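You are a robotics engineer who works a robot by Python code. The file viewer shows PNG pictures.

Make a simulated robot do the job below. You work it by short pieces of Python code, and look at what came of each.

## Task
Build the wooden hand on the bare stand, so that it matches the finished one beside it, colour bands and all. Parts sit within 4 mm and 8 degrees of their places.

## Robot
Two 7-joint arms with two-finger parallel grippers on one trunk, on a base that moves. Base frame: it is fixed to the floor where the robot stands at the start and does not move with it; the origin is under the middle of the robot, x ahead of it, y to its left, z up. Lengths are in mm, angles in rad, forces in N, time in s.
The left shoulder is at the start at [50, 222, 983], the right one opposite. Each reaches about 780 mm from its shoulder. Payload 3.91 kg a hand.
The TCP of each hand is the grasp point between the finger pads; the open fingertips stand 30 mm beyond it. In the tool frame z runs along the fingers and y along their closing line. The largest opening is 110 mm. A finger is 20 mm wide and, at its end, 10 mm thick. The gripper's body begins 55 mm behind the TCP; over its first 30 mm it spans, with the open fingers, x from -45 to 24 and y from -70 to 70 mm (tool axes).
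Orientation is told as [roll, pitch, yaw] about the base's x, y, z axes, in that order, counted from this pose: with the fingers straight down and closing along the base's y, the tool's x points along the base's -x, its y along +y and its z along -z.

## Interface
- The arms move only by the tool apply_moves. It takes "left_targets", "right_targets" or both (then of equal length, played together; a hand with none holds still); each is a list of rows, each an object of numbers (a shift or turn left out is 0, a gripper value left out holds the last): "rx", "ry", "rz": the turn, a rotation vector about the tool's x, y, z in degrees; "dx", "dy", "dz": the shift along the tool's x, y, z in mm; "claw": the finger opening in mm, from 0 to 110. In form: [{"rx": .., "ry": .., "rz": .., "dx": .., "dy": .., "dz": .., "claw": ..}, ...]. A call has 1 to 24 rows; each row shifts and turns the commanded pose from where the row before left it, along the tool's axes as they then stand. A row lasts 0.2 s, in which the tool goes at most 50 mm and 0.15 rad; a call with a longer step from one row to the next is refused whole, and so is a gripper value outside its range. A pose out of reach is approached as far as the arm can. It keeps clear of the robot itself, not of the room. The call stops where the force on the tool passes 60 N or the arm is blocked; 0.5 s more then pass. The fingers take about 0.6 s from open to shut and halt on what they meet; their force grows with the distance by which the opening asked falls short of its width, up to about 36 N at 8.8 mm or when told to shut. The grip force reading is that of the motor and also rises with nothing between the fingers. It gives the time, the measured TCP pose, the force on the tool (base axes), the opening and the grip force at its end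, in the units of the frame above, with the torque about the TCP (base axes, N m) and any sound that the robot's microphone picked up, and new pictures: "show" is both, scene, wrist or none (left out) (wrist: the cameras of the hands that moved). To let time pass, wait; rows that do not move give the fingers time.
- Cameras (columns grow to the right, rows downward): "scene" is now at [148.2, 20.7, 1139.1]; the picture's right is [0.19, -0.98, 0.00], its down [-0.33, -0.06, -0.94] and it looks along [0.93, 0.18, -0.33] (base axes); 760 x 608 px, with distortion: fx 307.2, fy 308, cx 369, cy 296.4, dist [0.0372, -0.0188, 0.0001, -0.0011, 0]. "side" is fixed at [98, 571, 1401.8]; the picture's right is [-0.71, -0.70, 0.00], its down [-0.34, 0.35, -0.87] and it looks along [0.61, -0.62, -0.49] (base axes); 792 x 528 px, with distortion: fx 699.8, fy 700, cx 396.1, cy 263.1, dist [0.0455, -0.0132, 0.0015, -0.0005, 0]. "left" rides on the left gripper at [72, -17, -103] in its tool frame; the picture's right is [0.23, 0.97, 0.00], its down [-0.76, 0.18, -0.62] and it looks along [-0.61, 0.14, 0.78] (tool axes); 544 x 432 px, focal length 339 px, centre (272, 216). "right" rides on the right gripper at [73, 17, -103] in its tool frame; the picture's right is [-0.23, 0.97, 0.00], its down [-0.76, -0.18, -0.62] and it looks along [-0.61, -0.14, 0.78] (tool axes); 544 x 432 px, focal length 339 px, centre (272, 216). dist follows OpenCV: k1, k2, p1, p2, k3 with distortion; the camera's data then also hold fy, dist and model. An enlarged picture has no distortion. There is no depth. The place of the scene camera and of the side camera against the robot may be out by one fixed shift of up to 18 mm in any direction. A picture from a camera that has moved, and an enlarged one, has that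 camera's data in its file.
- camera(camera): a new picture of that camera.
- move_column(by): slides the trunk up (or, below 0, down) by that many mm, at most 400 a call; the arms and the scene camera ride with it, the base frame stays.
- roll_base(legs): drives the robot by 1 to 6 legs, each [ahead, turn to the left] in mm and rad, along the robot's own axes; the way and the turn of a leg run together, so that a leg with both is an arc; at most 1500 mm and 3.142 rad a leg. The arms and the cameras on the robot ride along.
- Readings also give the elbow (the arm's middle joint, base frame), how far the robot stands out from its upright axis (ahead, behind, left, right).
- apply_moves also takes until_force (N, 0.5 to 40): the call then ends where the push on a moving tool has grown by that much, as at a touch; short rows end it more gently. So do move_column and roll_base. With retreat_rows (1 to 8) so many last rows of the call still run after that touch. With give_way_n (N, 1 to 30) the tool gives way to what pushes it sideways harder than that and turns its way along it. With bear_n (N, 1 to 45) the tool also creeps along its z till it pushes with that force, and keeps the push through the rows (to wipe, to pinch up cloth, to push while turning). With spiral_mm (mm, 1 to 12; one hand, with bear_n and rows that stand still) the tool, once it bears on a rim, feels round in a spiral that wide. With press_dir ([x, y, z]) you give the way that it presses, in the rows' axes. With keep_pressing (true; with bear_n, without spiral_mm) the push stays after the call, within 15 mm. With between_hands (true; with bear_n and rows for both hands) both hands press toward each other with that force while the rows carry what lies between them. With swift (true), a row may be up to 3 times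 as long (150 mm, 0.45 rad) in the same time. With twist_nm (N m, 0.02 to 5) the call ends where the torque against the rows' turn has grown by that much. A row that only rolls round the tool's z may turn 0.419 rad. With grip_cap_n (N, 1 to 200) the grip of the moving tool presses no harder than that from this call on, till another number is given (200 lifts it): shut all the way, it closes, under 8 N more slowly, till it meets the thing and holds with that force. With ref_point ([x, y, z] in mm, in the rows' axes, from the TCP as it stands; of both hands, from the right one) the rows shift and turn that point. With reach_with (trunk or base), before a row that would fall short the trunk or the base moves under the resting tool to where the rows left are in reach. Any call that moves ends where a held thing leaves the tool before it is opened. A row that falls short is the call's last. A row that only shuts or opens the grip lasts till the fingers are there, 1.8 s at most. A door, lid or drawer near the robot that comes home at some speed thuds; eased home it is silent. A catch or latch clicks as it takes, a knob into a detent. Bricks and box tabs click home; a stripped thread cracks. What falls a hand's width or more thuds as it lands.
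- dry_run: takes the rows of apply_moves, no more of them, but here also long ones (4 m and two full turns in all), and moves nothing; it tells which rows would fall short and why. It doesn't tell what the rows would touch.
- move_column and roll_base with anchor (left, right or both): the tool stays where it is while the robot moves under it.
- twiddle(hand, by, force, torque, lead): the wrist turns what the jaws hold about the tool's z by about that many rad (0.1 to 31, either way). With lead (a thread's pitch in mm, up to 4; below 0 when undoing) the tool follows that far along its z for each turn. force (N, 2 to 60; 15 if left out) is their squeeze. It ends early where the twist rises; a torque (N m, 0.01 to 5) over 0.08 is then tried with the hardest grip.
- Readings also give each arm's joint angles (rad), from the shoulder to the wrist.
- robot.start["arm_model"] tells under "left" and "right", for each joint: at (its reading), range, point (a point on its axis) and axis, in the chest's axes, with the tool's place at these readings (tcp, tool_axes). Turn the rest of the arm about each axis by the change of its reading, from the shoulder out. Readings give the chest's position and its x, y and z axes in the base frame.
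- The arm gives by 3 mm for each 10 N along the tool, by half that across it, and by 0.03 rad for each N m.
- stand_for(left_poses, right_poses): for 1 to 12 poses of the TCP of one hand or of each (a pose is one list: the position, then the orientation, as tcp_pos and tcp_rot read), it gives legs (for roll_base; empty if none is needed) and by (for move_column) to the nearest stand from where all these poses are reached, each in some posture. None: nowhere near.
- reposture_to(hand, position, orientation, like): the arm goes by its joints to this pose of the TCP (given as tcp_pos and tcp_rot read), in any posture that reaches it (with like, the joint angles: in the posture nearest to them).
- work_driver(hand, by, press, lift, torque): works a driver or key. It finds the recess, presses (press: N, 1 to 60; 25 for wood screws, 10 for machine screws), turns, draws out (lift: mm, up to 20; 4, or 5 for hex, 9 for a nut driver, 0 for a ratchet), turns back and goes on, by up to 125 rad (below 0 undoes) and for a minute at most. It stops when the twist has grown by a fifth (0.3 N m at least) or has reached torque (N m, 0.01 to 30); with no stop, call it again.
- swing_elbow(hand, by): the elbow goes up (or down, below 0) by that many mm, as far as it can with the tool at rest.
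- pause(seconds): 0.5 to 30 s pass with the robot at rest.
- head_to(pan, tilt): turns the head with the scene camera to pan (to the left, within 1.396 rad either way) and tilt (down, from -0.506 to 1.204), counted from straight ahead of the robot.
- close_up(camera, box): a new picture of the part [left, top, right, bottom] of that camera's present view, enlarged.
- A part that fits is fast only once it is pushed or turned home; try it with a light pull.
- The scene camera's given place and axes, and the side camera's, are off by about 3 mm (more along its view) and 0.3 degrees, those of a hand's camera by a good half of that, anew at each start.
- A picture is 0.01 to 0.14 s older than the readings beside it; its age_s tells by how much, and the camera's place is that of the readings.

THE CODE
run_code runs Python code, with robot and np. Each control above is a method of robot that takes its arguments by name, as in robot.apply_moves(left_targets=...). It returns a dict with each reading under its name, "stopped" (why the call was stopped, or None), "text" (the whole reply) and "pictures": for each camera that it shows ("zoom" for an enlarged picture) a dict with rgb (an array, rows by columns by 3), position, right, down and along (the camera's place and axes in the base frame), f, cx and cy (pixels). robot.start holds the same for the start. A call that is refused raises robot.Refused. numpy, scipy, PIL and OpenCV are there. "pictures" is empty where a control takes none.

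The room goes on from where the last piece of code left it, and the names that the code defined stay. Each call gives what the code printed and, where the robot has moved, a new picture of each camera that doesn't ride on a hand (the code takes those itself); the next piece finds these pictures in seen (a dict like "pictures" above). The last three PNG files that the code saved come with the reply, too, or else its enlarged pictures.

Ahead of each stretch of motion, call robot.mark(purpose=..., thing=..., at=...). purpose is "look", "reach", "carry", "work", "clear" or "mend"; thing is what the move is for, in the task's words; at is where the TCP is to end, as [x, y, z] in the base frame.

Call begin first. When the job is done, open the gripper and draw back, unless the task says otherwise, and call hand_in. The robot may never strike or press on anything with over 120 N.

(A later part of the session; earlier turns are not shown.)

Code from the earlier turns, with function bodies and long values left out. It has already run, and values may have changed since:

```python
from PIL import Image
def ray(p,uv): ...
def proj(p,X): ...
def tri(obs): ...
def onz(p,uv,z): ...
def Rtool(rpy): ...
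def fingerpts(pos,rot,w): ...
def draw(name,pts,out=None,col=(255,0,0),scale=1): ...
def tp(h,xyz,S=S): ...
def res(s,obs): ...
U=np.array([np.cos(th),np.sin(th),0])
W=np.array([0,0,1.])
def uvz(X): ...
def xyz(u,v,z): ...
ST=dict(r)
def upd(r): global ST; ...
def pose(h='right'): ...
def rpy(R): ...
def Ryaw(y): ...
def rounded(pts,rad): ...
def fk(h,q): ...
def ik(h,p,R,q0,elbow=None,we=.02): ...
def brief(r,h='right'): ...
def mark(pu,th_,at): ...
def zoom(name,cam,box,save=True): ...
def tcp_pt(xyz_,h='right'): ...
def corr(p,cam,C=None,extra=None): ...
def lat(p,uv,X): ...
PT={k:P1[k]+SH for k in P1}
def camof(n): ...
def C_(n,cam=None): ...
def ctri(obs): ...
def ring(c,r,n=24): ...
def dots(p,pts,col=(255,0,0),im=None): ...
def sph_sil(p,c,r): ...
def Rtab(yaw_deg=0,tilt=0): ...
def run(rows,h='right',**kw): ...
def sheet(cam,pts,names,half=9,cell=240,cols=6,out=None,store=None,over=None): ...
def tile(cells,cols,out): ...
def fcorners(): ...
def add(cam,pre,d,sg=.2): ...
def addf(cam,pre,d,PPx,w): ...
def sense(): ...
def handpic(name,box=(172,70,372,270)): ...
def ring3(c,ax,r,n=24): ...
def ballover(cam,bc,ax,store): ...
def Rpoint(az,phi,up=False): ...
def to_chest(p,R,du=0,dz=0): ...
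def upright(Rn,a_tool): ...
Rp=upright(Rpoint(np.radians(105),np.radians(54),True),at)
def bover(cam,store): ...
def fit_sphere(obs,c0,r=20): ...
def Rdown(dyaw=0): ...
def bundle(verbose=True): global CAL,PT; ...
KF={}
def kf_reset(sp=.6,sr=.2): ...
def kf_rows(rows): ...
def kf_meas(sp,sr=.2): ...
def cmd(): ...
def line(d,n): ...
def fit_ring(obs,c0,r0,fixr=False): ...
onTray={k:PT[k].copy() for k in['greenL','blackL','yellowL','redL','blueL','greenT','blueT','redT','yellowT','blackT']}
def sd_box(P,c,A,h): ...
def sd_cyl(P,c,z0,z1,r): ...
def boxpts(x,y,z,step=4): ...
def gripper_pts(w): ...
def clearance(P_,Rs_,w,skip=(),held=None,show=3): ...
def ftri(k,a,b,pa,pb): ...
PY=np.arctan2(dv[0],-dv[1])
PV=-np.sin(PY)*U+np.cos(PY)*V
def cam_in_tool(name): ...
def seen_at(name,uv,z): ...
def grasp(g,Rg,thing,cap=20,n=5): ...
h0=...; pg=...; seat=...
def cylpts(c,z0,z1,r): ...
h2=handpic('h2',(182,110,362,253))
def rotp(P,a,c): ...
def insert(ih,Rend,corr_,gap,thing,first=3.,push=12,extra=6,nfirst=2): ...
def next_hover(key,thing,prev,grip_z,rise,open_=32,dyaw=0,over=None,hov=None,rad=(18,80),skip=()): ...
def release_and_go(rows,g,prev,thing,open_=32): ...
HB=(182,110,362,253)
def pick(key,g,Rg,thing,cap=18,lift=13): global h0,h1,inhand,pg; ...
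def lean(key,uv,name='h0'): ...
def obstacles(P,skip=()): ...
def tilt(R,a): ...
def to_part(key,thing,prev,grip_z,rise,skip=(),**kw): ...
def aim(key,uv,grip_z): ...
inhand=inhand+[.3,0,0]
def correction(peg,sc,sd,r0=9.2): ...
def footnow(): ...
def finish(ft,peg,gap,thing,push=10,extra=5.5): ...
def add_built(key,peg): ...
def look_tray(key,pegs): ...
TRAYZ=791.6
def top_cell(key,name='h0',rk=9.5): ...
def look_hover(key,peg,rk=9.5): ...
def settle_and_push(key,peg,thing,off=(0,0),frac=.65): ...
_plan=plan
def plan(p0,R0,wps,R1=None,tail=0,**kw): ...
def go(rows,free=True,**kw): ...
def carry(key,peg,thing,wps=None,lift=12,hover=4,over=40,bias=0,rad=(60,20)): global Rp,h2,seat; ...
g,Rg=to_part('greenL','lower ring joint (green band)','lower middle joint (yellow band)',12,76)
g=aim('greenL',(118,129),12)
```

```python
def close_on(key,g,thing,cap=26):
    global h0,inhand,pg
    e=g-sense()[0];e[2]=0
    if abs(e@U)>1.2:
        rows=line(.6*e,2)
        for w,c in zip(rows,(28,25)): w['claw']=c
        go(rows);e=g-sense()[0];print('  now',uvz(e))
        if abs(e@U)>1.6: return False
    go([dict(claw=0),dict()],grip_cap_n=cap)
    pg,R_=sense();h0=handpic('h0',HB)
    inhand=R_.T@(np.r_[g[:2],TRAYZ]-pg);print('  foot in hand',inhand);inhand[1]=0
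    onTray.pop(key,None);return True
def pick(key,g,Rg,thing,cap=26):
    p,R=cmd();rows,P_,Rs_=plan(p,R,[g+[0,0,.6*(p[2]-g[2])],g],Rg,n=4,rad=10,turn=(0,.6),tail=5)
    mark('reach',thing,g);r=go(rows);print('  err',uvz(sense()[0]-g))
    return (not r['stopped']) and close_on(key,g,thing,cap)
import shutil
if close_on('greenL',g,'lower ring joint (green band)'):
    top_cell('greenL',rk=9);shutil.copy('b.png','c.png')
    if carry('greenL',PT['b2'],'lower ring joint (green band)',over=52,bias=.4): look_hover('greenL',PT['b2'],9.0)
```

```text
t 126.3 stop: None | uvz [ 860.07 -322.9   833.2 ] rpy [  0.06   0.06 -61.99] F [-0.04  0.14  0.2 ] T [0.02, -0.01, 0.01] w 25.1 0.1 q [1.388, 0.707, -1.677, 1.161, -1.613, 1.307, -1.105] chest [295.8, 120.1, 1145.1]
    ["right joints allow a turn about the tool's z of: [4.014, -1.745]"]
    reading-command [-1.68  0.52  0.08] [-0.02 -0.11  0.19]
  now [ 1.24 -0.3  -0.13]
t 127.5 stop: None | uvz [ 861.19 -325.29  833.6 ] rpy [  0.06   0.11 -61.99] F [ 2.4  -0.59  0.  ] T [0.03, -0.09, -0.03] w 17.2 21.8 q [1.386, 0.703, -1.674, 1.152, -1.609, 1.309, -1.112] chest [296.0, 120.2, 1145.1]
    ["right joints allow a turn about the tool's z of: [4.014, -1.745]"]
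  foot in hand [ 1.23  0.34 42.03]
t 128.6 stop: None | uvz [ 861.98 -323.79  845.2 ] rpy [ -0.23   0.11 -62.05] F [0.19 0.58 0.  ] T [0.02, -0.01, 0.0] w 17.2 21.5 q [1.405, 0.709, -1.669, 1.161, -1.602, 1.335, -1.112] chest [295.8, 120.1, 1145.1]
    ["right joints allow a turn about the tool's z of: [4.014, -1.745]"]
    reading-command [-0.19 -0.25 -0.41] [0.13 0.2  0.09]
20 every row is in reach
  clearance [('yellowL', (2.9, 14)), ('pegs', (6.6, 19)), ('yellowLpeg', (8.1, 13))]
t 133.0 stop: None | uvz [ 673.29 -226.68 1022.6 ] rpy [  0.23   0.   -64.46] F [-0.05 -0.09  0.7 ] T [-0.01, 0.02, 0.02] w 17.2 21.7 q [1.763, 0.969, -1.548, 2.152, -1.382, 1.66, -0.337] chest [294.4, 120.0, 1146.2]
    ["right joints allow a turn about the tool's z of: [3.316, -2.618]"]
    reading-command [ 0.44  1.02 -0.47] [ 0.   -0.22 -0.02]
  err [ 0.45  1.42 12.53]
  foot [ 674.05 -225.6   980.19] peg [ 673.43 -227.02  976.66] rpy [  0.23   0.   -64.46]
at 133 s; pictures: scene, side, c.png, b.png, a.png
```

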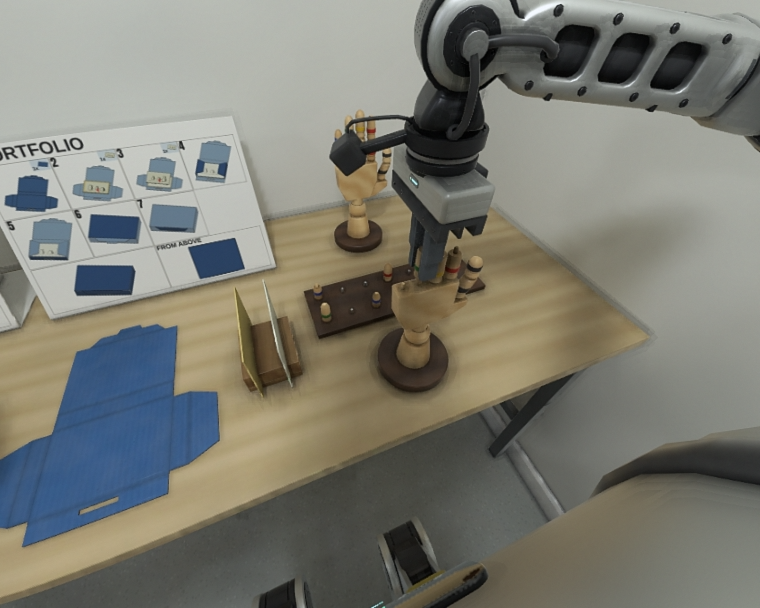

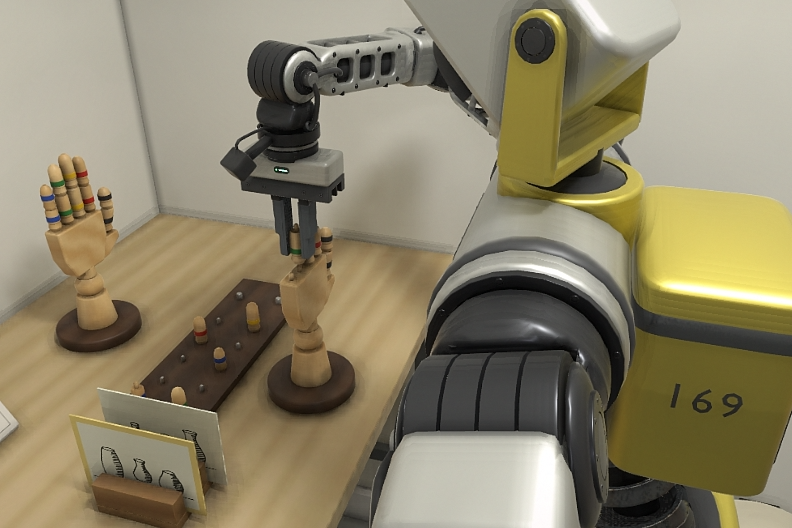

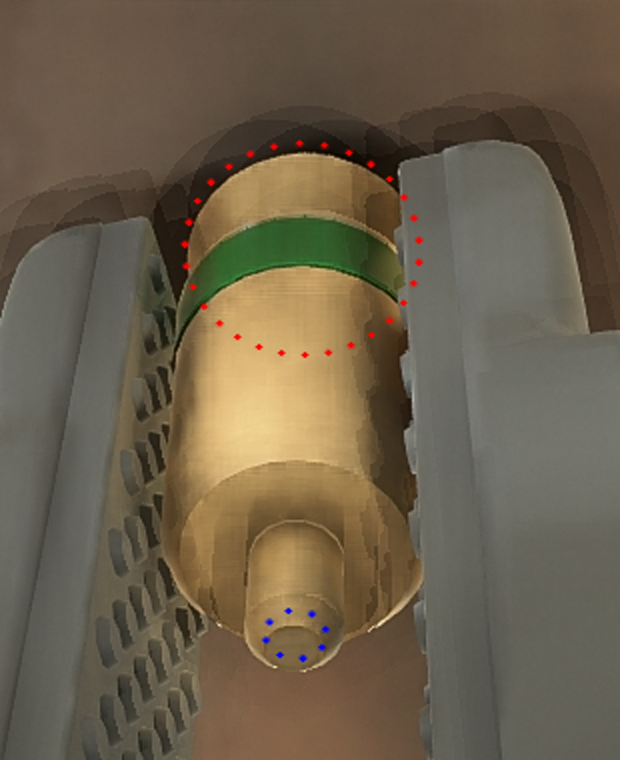

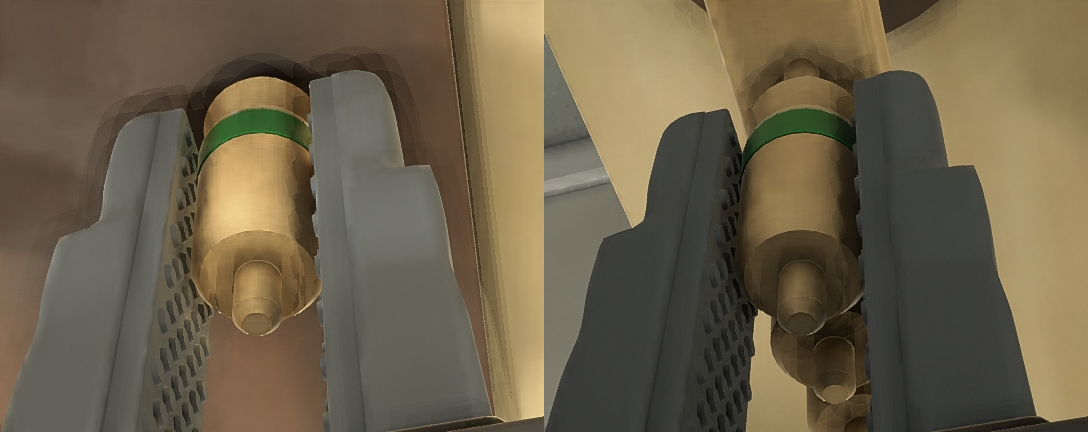

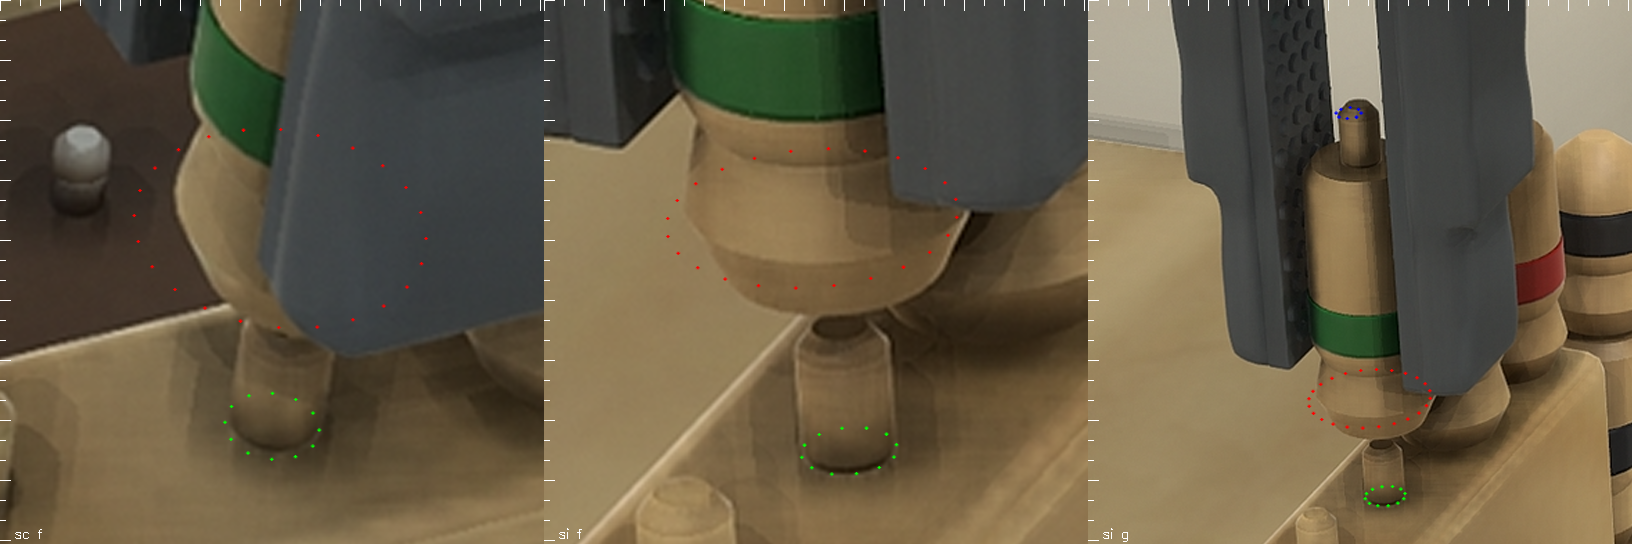

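```python
def offset(peg,sc,sd,r0):
    c,rr,e=fit_ring([('I_f',sc),('J_f',sd)],peg+[0,0,9],r0);o=uvz(c-[0,0,4.9]-footnow())
    print('  knob',uvz(c),round(rr,2),np.abs(e).max().round(2),'against reading',o,'peg-knob',uvz(peg-c),'command-reading',uvz(cmd()[0]-sense()[0]));return o
o=offset(PT['b2'],[(175,195),(186,235),(215,268),(260,290)],[(142,203),(165,240),(215,258),(280,261),(350,252),(420,215)],8.9)
```

```text
knob [ 674.36 -229.05  985.09] 9.15 0.42 against reading [ 0.31 -3.45  0.  ] peg-knob [-0.93  2.03 -8.43] command-reading [-0.45 -0.92  0.38]
at 133 s; pictures: none, as the robot has not moved
```

```python
ok=settle_and_push('greenL',PT['b2'],'lower ring joint (green band)',off=(.2,-2.7),frac=1.1)
```

```text
t 133.6 stop: None | uvz [ 672.03 -226.92 1021.3 ] rpy [  0.23   0.   -64.46] F [-0.72 -0.3  -0.1 ] T [0.01, -0.01, 0.0] w 17.2 21.4 q [1.761, 0.967, -1.55, 2.159, -1.384, 1.658, -0.328] chest [294.4, 120.0, 1146.2]
    ["right joints allow a turn about the tool's z of: [3.316, -2.618]"]
    reading-command [-0.79 -0.31 -0.35] [-0.02 -0.19 -0.08]
  now [ 1.33  1.11 -2.03]
  left over [1.33 1.11 0.  ]
t 136.1 stop: stopped in row 9 (right hand): the force on the tool changed by as much as was asked; the commanded pose now lies on the row's line, as far along as the tool got | uvz [ 673.71 -225.88 1009.8 ] rpy [  0.11  -0.06 -64.46] F [-0.41 -0.35 -0.4 ] T [-0.04, 0.02, 0.02] w 17.2 21.5 q [1.735, 0.967, -1.56, 2.162, -1.415, 1.639, -0.328] chest [294.4, 120.0, 1146.2]
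    ["right joints allow a turn about the tool's z of: [3.316, -2.618]", 'heard: snap', "stopped in row 9 (right hand): the force on the tool changed by as much as was asked; the commanded pose now lies on the row's line, as far along as the tool got"]
  foot moved [  1.2    0.01 -10.77] of 11.030808217859658
snap
  foot-peg [-0.33  1.6  -8.74]
at 136 s; pictures: scene, side, a.png
```

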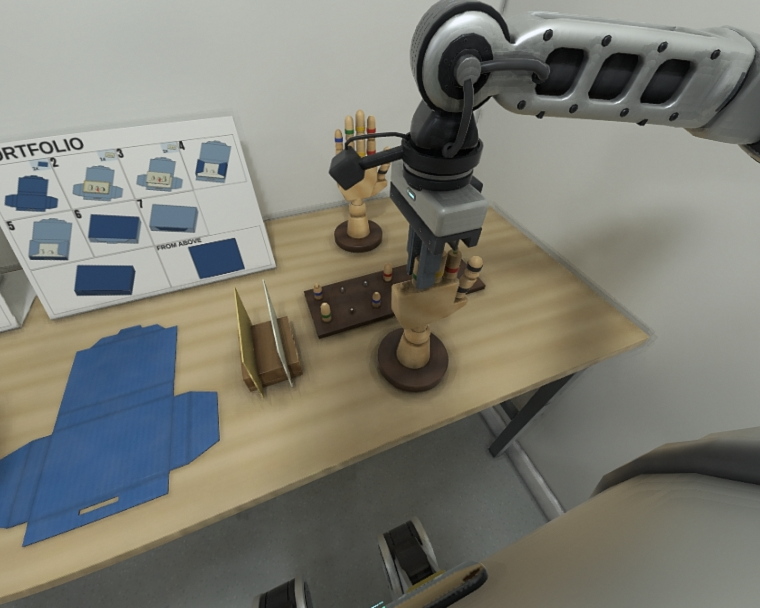

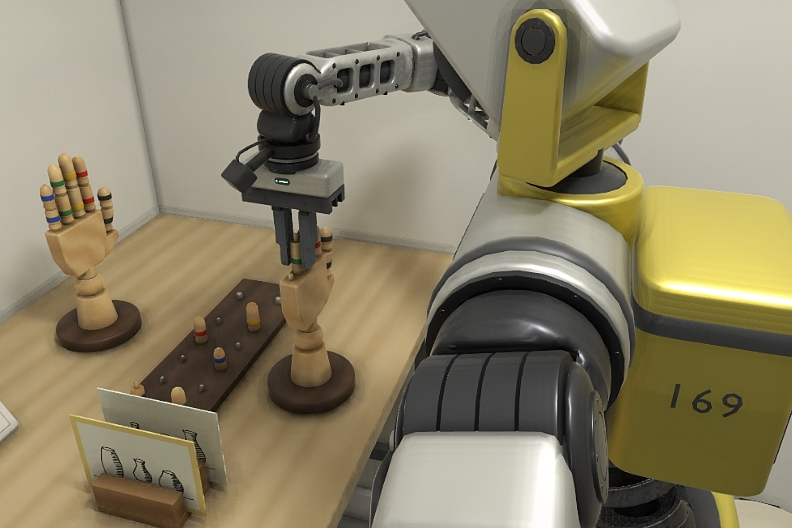

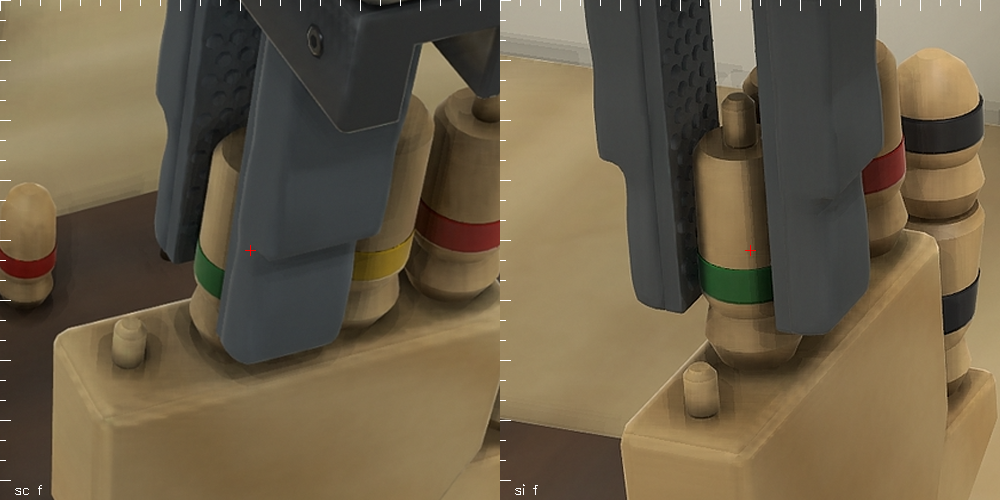

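```python
add_built('greenL',PT['b2'])
def arm_path(P_,Rs_,dz=0,q=None):
    q=np.array(ST['right_joint angles'] if q is None else q);Rc=np.array(ST['chest axes']).T;c=np.array(ST['chest position'])+dz*W;out=[]
    for p,R in zip(P_,Rs_):
        q,e,pts=ik('right',Rc.T@(p-c),Rc.T@R,q);out.append((q,e,pts@Rc.T+c))
    return out
def arm_clear(path,tops):
    best=1e9
    for q,e,pts in path:
        for a,b,r0,r1 in((pts[1],pts[3],58,58),(pts[3],pts[5],58,40)):
            t=np.linspace(0,1,25)[:,None];L=a+(b-a)*t;rr=r0+(r1-r0)*t[:,0]
            for X in tops: best=min(best,(np.linalg.norm(L-X,axis=1)-rr-8).min())
    return best
p,R=cmd()
lowtops=[PT['t_red'],PT['t_yellow'],PT['t_green']];hightops=[PT['b4']+[0,0,75],PT['b3']+[0,0,86],PT['b2']+[0,0,79]]
for key,tops in(('blueL',lowtops),('greenT',lowtops+hightops[:2]),('greenT',lowtops),('blueT',hightops),('redT',hightops[1:]),('yellowT',hightops)):
  for dz in(0,80):
    X=PT[key];g_=np.array([X[0],X[1],833.6]);_,P_,Rs_=plan(p+[0,0,76],R,[g_+[0,0,200],g_],Rdown(0),n=10)
    path=arm_path(P_,Rs_,dz);print(key,dz,'elbow',uvz(path[-1][2][3]),'q4',path[-1][0][3].round(2),'clear',round(arm_clear(path,tops),1))
print(ST['trunk travel left (down, up)'])
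```

```text
blueL 0 elbow [ 654.64 -311.27 1094.46] q4 1.05 clear 4.0
blueL 80 elbow [ 647.33 -284.22 1130.09] q4 0.84 clear 24.1
greenT 0 elbow [ 643.88 -352.77 1098.99] q4 1.41 clear -25.9
greenT 80 elbow [ 639.32 -333.67 1135.8 ] q4 1.25 clear -16.9
greenT 0 elbow [ 643.88 -352.77 1098.99] q4 1.41 clear 0.4
greenT 80 elbow [ 639.32 -333.67 1135.8 ] q4 1.25 clear 16.3
blueT 0 elbow [ 608.37 -422.35 1101.69] q4 1.51 clear 4.6
blueT 80 elbow [ 610.99 -403.13 1143.54] q4 1.35 clear 5.2
redT 0 elbow [ 617.35 -407.67 1098.24] q4 1.17 clear 54.5
redT 80 elbow [ 620.59 -382.87 1138.41] q4 0.98 clear 46.1
yellowT 0 elbow [ 567.6  -470.18 1106.54] q4 1.49 clear 59.5
yellowT 80 elbow [ 577.25 -451.19 1152.17] q4 1.33 clear 56.5
[-389.0, 94.0]
at 136 s; pictures: none, as the robot has not moved
```

```python
mark('clear','lower ring joint (green band)',cmd()[0]+[0,0,85]);run([dict(claw=32)])
brief(robot.move_column(by=85))
KF['p']=sense()[0];KF['P'][:3,:]=0;KF['P'][:,:3]=0;KF['P'][:3,:3]=np.eye(3)*.8**2
key='blueL';X=PT[key];Rg=Rdown(0);hv=np.array([X[0],X[1],X[2]+39]);p,R=cmd()
rows,P_,Rs_=plan(p,R,[np.array([X[0]-15*U[0],X[1]-15*U[1],p[2]-30]),hv],Rg,rad=[110],vmax=42)
t=robot.dry_run(right_targets=rows)['text'];print(len(rows),t)
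c=clearance(P_,Rs_,32);ca=arm_clear(arm_path(P_,Rs_),lowtops);print('arm',ca)
if c>2 and ca>15 and 'every row is in reach' in t:
    mark('reach','lower little-finger joint (blue band)',np.r_[X[:2],833.6]);go(rows);print(uvz(ST['right_elbow']))
    look_tray('blueL',['t_green','b1'])
```

```text
t 136.7 stop: None | uvz [ 673.62 -225.83 1009.8 ] rpy [  0.11  -0.06 -64.46] F [ 0.05  0.09 -0.4 ] T [0.0, -0.01, -0.01] w 32.1 0.1 q [1.735, 0.967, -1.56, 2.162, -1.415, 1.639, -0.328] chest [294.4, 120.0, 1146.2]
    ["right joints allow a turn about the tool's z of: [3.316, -2.618]"]
t 138.3 stop: None | uvz [ 674.26 -225.27 1094.1 ] rpy [  0.11  -0.06 -64.46] F [ 0.18 -0.09  0.2 ] T [-0.01, 0.01, -0.06] w 32.1 0.1 q [1.735, 0.965, -1.564, 2.161, -1.417, 1.637, -0.33] chest [295.1, 121.1, 1230.6]
13 every row is in reach
  clearance [('blueL', (10.8, 12)), ('greenT', (23.5, 12)), ('greenLpeg', (40.0, 2))]
arm 50.08528620627823
t 141.4 stop: None | uvz [ 861.28 -124.    870.1 ] rpy [  0.    -0.23 -62.11] F [0.14 0.27 0.3 ] T [-0.01, -0.02, 0.01] w 32.1 0.1 q [1.302, 0.222, -1.707, 0.956, -1.682, 1.265, -0.801] chest [295.0, 121.0, 1230.5]
    ["right joints allow a turn about the tool's z of: [3.84, -2.094]"]
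    reading-command [-0.78  0.09 -0.4 ] [-0.24 -0.05  0.1 ]
[ 650.92 -299.78 1148.1 ]
at 141 s; pictures: scene, side, a.png
```

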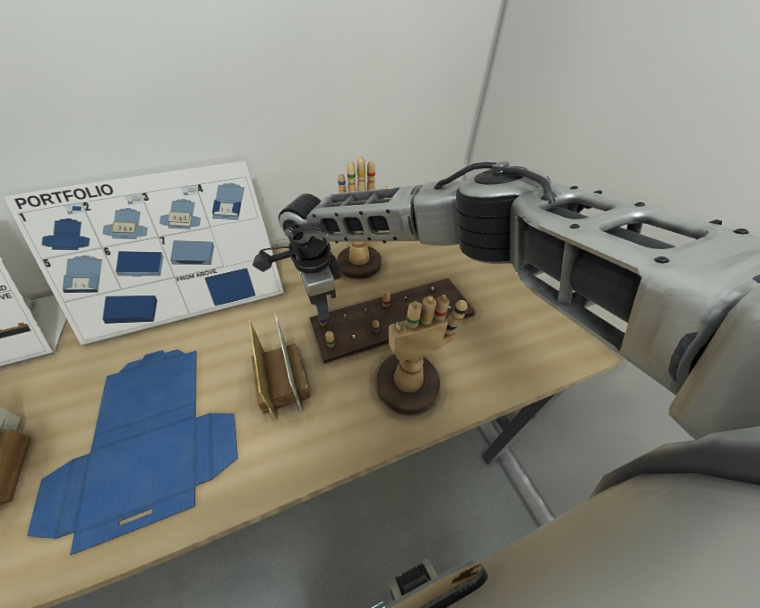

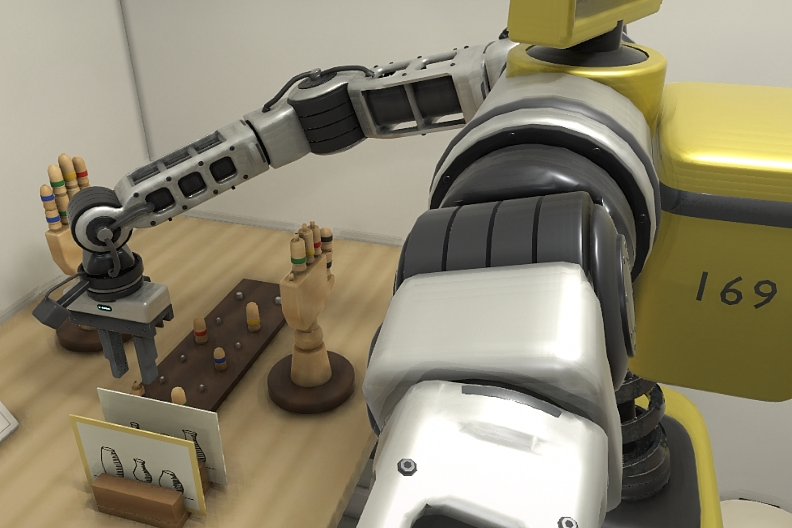

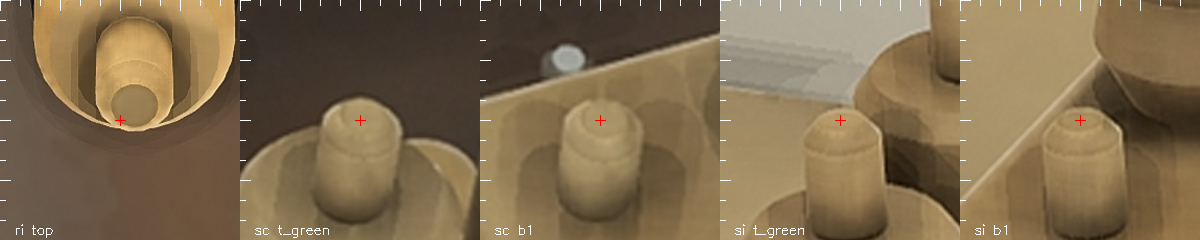

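```python
PT['t_green']=ftri('t_green',(360,119),(841,120),'O_','Os_')
g=aim('blueL',(134,106),11)
if pick('blueL',g,Rg,'lower little-finger joint (blue band)'):
    top_cell('blueL',rk=8.2);shutil.copy('b.png','c.png')
    if carry('blueL',PT['b1'],'lower little-finger joint (blue band)',over=40,bias=.6): look_hover('blueL',PT['b1'],8.2)
```

```text
t_green [ 673.41 -227.03 1019.83] [0.06, 0.06]
  hand cam [ 863.74 -123.05  831.76] fixed [ 862.4  -123.77  831.76]
t 143.1 stop: None | uvz [ 861.53 -124.59  832.5 ] rpy [  0.    -0.23 -62.11] F [-0.85  0.11 -0.3 ] T [-0.01, -0.01, -0.01] w 32.1 0.1 q [1.23, 0.162, -1.717, 0.822, -1.693, 1.201, -0.864] chest [295.0, 121.1, 1230.5]
    ["right joints allow a turn about the tool's z of: [3.84, -2.094]"]
    reading-command [-1.14 -0.37 -0.12] [-0.24  0.    0.08]
  err [-1.14 -0.37 -0.12]
t 144.3 stop: None | uvz [ 861.89 -124.77  832.5 ] rpy [  0.11  -0.23 -62.11] F [-0.59 -0.26 -0.3 ] T [0.03, 0.0, 0.0] w 15.5 23.2 q [1.23, 0.162, -1.717, 0.822, -1.695, 1.199, -0.862] chest [295.0, 121.1, 1230.5]
    ["right joints allow a turn about the tool's z of: [3.84, -2.094]"]
  foot in hand [ 0.75  0.75 40.87]
t 145.3 stop: None | uvz [ 861.78 -123.47  846.  ] rpy [  0.11  -0.29 -62.22] F [ 0.35 -0.19 -0.4 ] T [0.0, 0.01, 0.01] w 15.0 23.0 q [1.253, 0.185, -1.716, 0.873, -1.693, 1.22, -0.838] chest [295.1, 121.0, 1230.6]
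    ["right joints allow a turn about the tool's z of: [3.84, -2.094]"]
    reading-command [-0.35  0.24 -0.07] [-0.2  -0.11 -0.03]
19 every row is in reach
  clearance [('greenL', (3.5, 15)), ('pegs', (6.4, 18)), ('greenLpeg', (10.1, 15))]
t 149.5 stop: None | uvz [ 674.51 -205.5  1022.6 ] rpy [  0.06  -0.34 -64.46] F [ 0.22 -0.23  0.  ] T [0.01, -0.02, 0.02] w 15.0 22.8 q [1.599, 0.895, -1.669, 2.162, -1.602, 1.503, -0.262] chest [295.2, 119.9, 1229.7]
    ["right joints allow a turn about the tool's z of: [3.142, -2.618]"]
    reading-command [-0.49 -0.02  1.37] [-0.33 -0.02 -0.06]
  err [-0.47  0.58 14.37]
  foot [ 673.83 -204.57  982.06] peg [ 674.28 -204.91  976.69] rpy [  0.06  -0.34 -64.46]
at 150 s; pictures: scene, side, c.png, b.png, a.png
```

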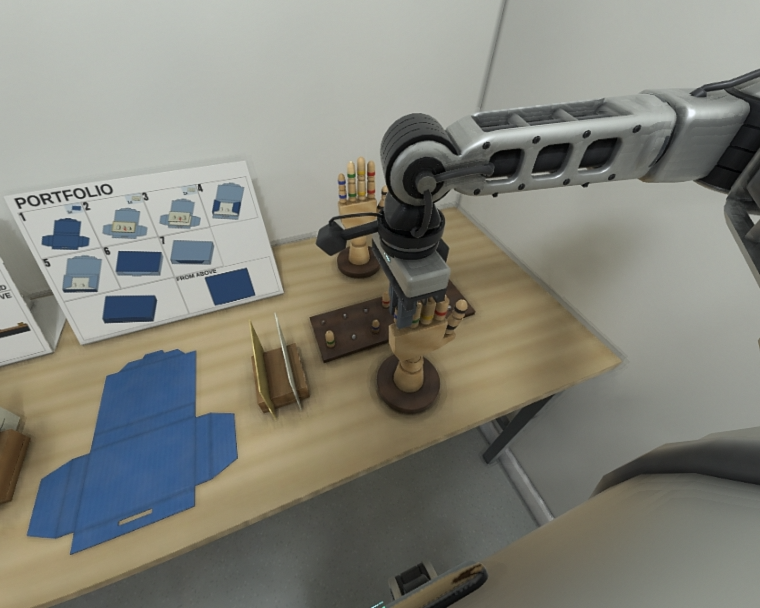

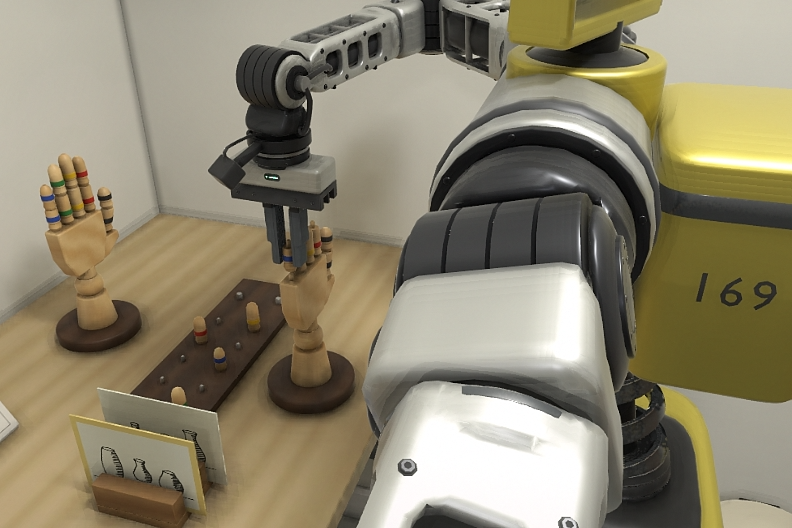

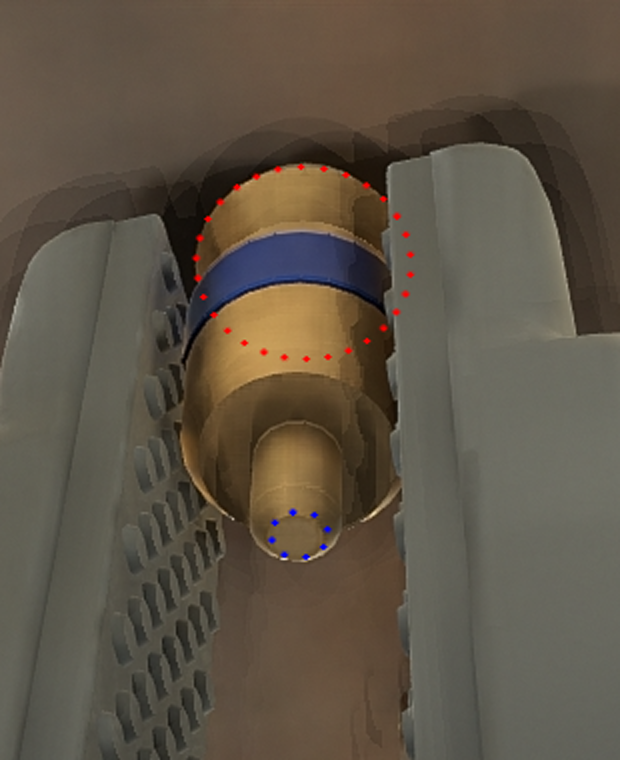

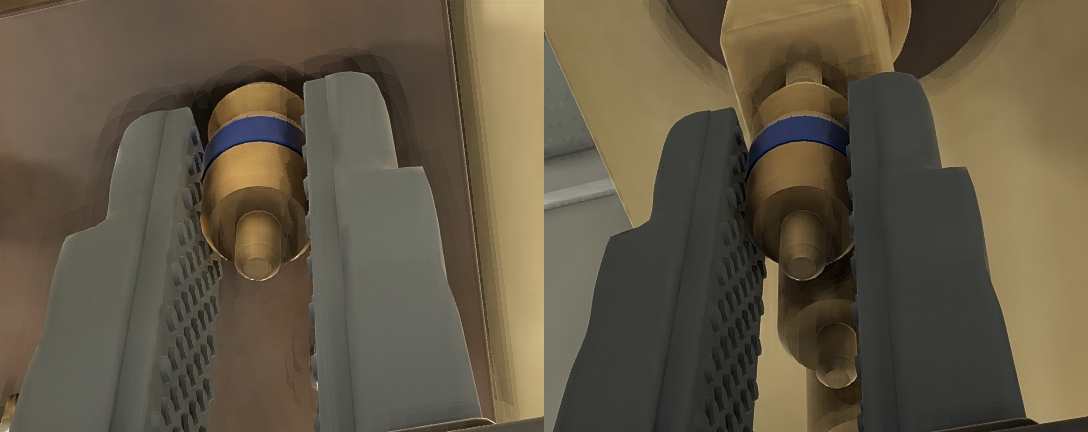

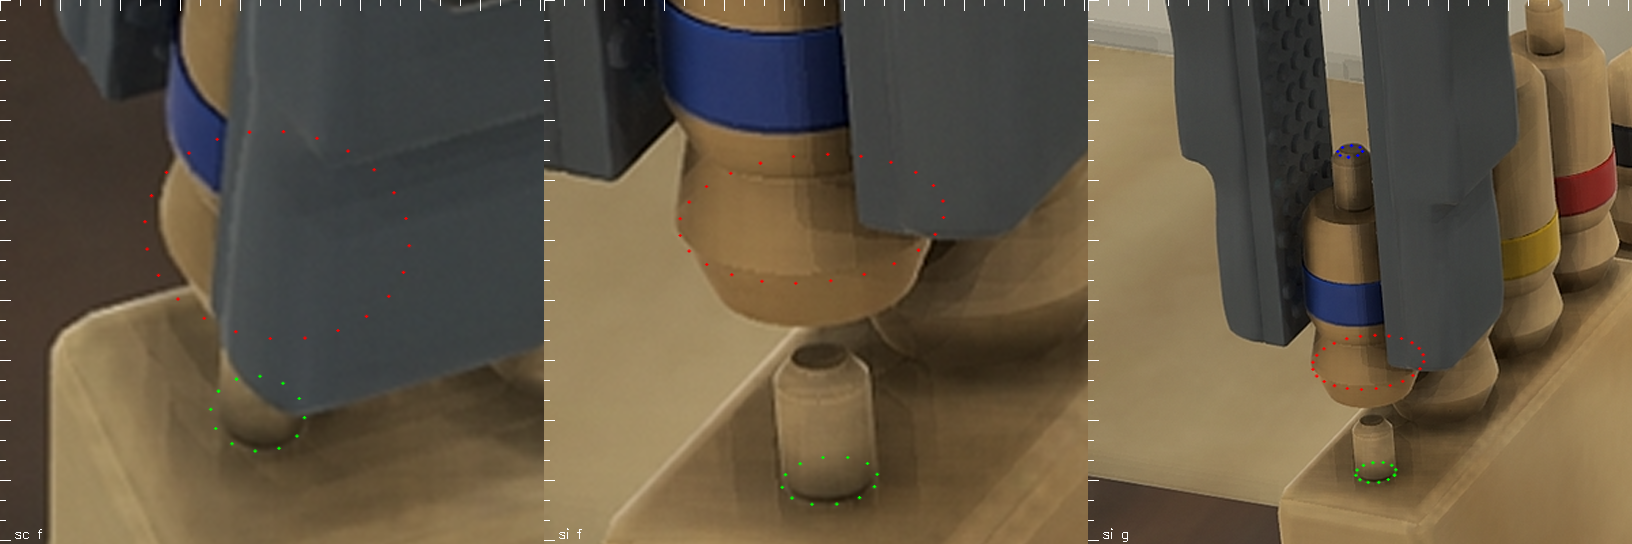

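```python
ok=settle_and_push('blueL',PT['b1'],'lower little-finger joint (blue band)',off=(.3,-.7))
```

```text
left over [0.15 0.36 0.  ]
t 152.0 stop: stopped in row 10 (right hand): the force on the tool changed by as much as was asked; the commanded pose now lies on the row's line, as far along as the tool got | uvz [ 673.64 -204.36 1008.8 ] rpy [  0.06  -0.11 -64.46] F [-0.13  0.41  0.3 ] T [0.06, 0.03, 0.01] w 15.0 22.7 q [1.566, 0.894, -1.684, 2.161, -1.641, 1.477, -0.26] chest [295.2, 120.1, 1229.7]
    ["right joints allow a turn about the tool's z of: [3.142, -2.618]", 'heard: snap', "stopped in row 10 (right hand): the force on the tool changed by as much as was asked; the commanded pose now lies on the row's line, as far along as the tool got"]
  foot moved [ -0.09   0.81 -14.7 ] of 14.369813340178325
snap
  foot-peg [-0.55  1.15 -9.33]
at 152 s; pictures: scene, side, a.png
```

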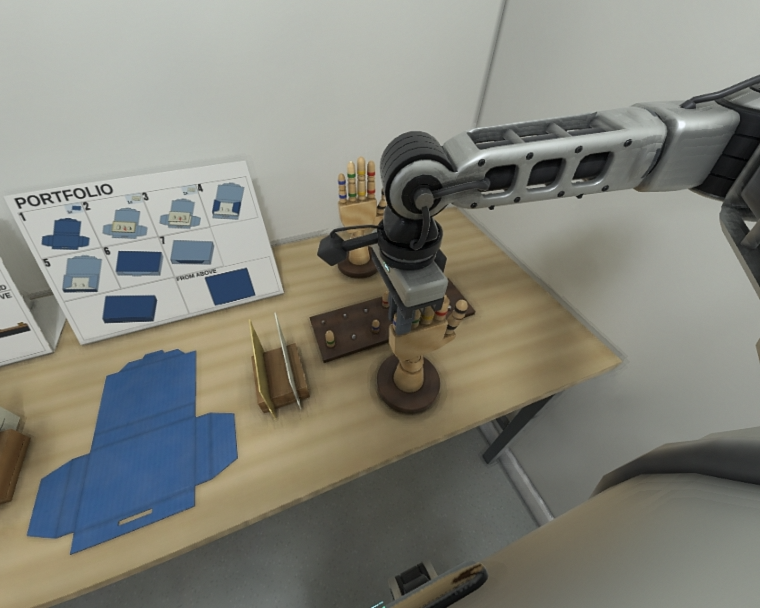

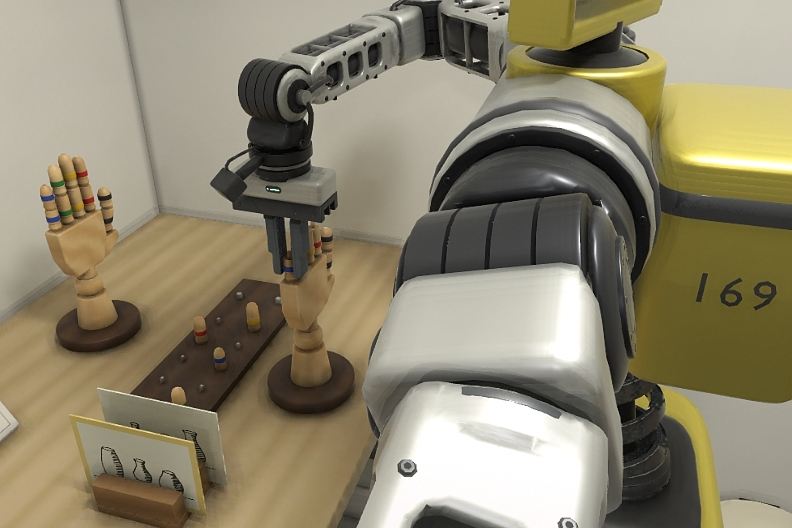

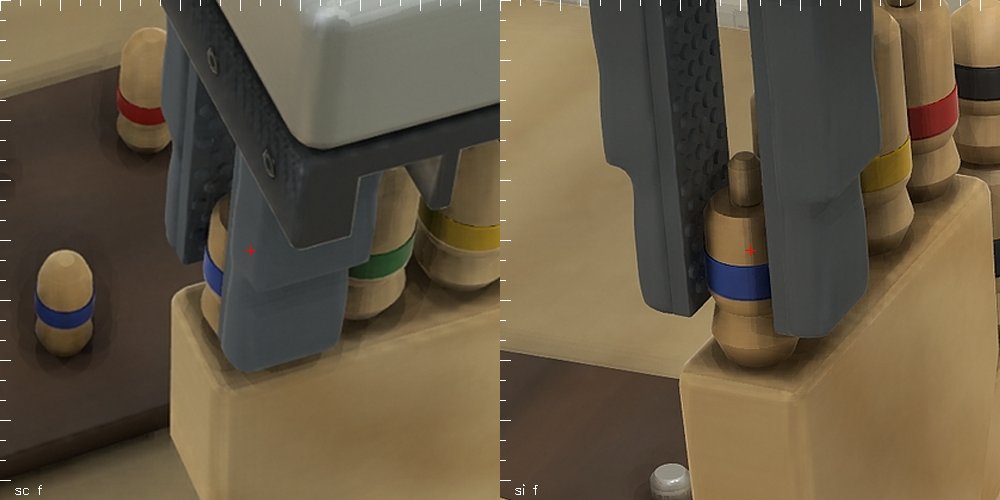

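```python
add_built('blueL',PT['b1'])
g,Rg=to_part('greenT','ring fingertip (green band)','lower little-finger joint (blue band)',11,58)
look_tray('greenT',['t_blue','t_green'])
p,R=cmd();print('arm at grasp',arm_clear(arm_path([p,g],[R,Rg]),lowtops))
```

```text
t 152.6 stop: None | uvz [ 673.06 -206.32 1007.7 ] rpy [  0.06  -0.11 -64.46] F [-0.28 -0.31  0.5 ] T [0.04, 0.0, 0.01] w 32.0 0.1 q [1.564, 0.897, -1.686, 2.162, -1.644, 1.475, -0.262] chest [295.2, 119.9, 1229.7]
    ["right joints allow a turn about the tool's z of: [3.142, -2.618]"]
13 every row is in reach
  clearance [('blueL', (5.1, 0)), ('greenL', (8.8, 0)), ('palm', (10.2, 0))]
t 155.4 stop: None | uvz [ 802.46 -125.55  874.1 ] rpy [  0.     0.11 -62.22] F [-0.6  -0.93 -0.6 ] T [-0.03, -0.02, -0.02] w 32.0 0.0 q [1.314, 0.38, -1.751, 1.333, -1.745, 1.253, -0.567] chest [295.2, 119.5, 1233.2]
    ["right joints allow a turn about the tool's z of: [3.665, -2.443]"]
    reading-command [-0.04 -2.11 -1.02] [ 0.06  0.06 -0.02]
  elbow [ 643.09 -343.36 1158.7 ]
arm at grasp 15.786827866998507
at 155 s; pictures: scene, side, a.png
```

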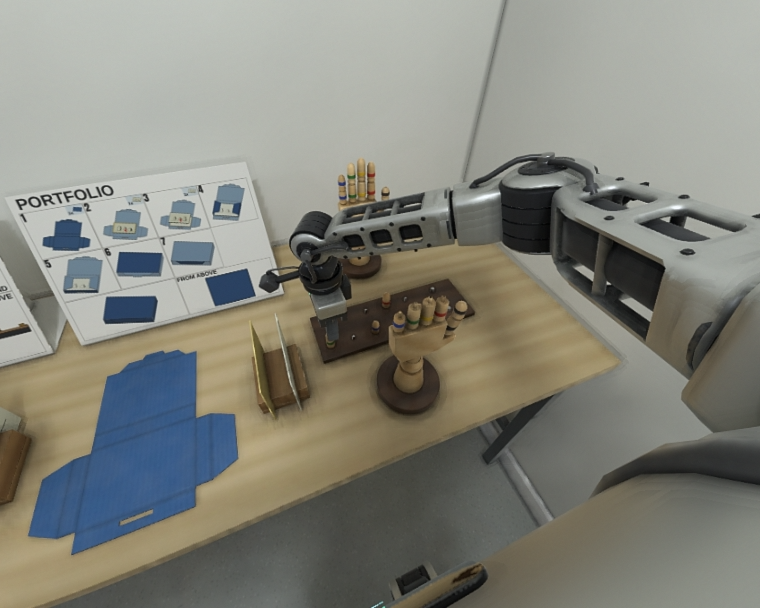

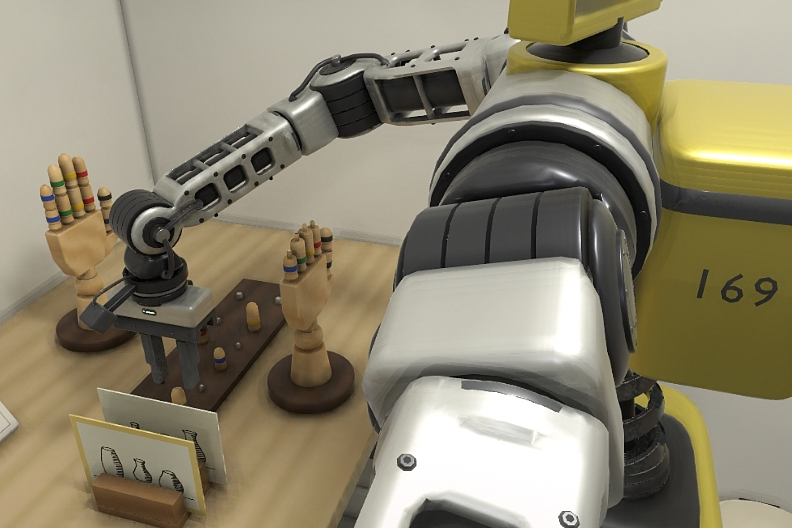

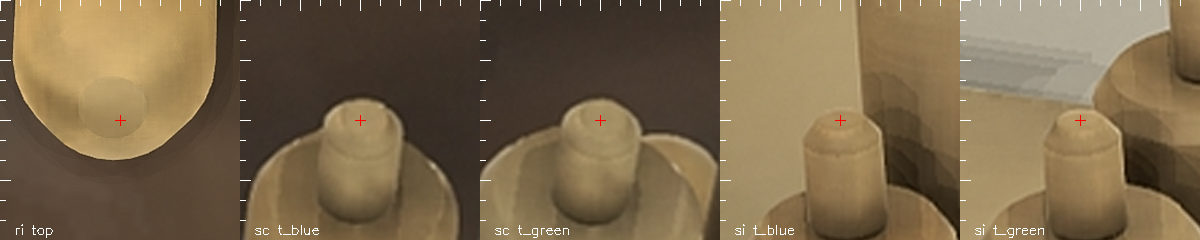

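```python
PT['t_blue']=ftri('t_blue',(361,120),(841,120),'O_','Os_')
g=aim('greenT',(113,107),11)
if pick('greenT',g,Rg,'ring fingertip (green band)'):
    top_cell('greenT',rk=8.6);shutil.copy('b.png','c.png')
    if carry('greenT',PT['t_green'],'ring fingertip (green band)',over=30,bias=.3): look_hover('greenT',PT['t_green'],8.6)
```

```text
t_blue [ 674.25 -204.99 1007.83] [0.02, 0.02]
  hand cam [ 802.62 -122.48  835.64] fixed [ 802.87 -123.87  835.64]
t 157.1 stop: None | uvz [ 804.9  -122.43  832.1 ] rpy [  0.     0.11 -62.22] F [ 0.4 -0.1 -0.5] T [0.0, -0.03, 0.02] w 32.0 0.0 q [1.239, 0.326, -1.772, 1.222, -1.777, 1.183, -0.602] chest [295.1, 119.4, 1233.2]
    ["right joints allow a turn about the tool's z of: [3.665, -2.269]"]
    reading-command [1.78 0.57 0.26] [ 0.02  0.06 -0.01]
  err [1.78 0.57 0.26]
t 157.9 stop: None | uvz [ 803.29 -122.7   832.2 ] rpy [  0.     0.11 -62.22] F [-0.22  0.   -0.7 ] T [0.01, 0.02, 0.02] w 25.0 0.1 q [1.239, 0.332, -1.773, 1.23, -1.78, 1.183, -0.597] chest [295.1, 119.4, 1233.2]
    ["right joints allow a turn about the tool's z of: [3.665, -2.269]"]
    reading-command [ 0.87  0.34 -0.9 ] [-0.    0.05 -0.02]
  now [-0.56 -0.24  0.77]
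t 158.9 stop: None | uvz [ 803.61 -122.31  832.1 ] rpy [  0.11   0.11 -62.22] F [ 0.3 -0.5  1.1] T [0.03, -0.02, 0.02] w 15.5 22.1 q [1.239, 0.33, -1.773, 1.229, -1.78, 1.183, -0.597] chest [295.1, 119.4, 1233.2]
    ["right joints allow a turn about the tool's z of: [3.665, -2.269]"]
  foot in hand [-0.2  -0.68 40.24]
t 159.9 stop: None | uvz [ 802.66 -122.83  846.2 ] rpy [  0.11   0.11 -62.34] F [-0.94 -0.07 -0.2 ] T [-0.05, 0.02, 0.05] w 15.5 22.6 q [1.262, 0.347, -1.765, 1.265, -1.772, 1.206, -0.583] chest [295.1, 119.5, 1233.2]
    ["right joints allow a turn about the tool's z of: [3.665, -2.443]"]
    reading-command [ 0.87 -0.51  1.09] [-0.01 -0.08 -0.04]
18 every row is in reach
  clearance [('greenLpeg', (7.5, 17)), ('yellowLpeg', (9.8, 17)), ('yellowL', (10.6, 17))]
t 163.9 stop: None | uvz [ 674.06 -226.51 1063.1 ] rpy [  0.06  -0.11 -64.63] F [-0.48  0.37  0.  ] T [0.02, 0.03, 0.03] w 15.5 21.7 q [1.658, 0.974, -1.585, 2.173, -1.499, 1.593, -0.328] chest [295.7, 120.7, 1229.9]
    ["right joints allow a turn about the tool's z of: [3.316, -2.618]"]
    reading-command [ 0.38  0.23 -0.88] [-0.09 -0.07 -0.23]
  err [ 0.39  0.53 12.12]
  foot [ 673.85 -226.56 1022.95] peg [ 673.41 -227.03 1019.83] rpy [  0.06  -0.11 -64.63]
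at 164 s; pictures: scene, side, c.png, b.png, a.png
```

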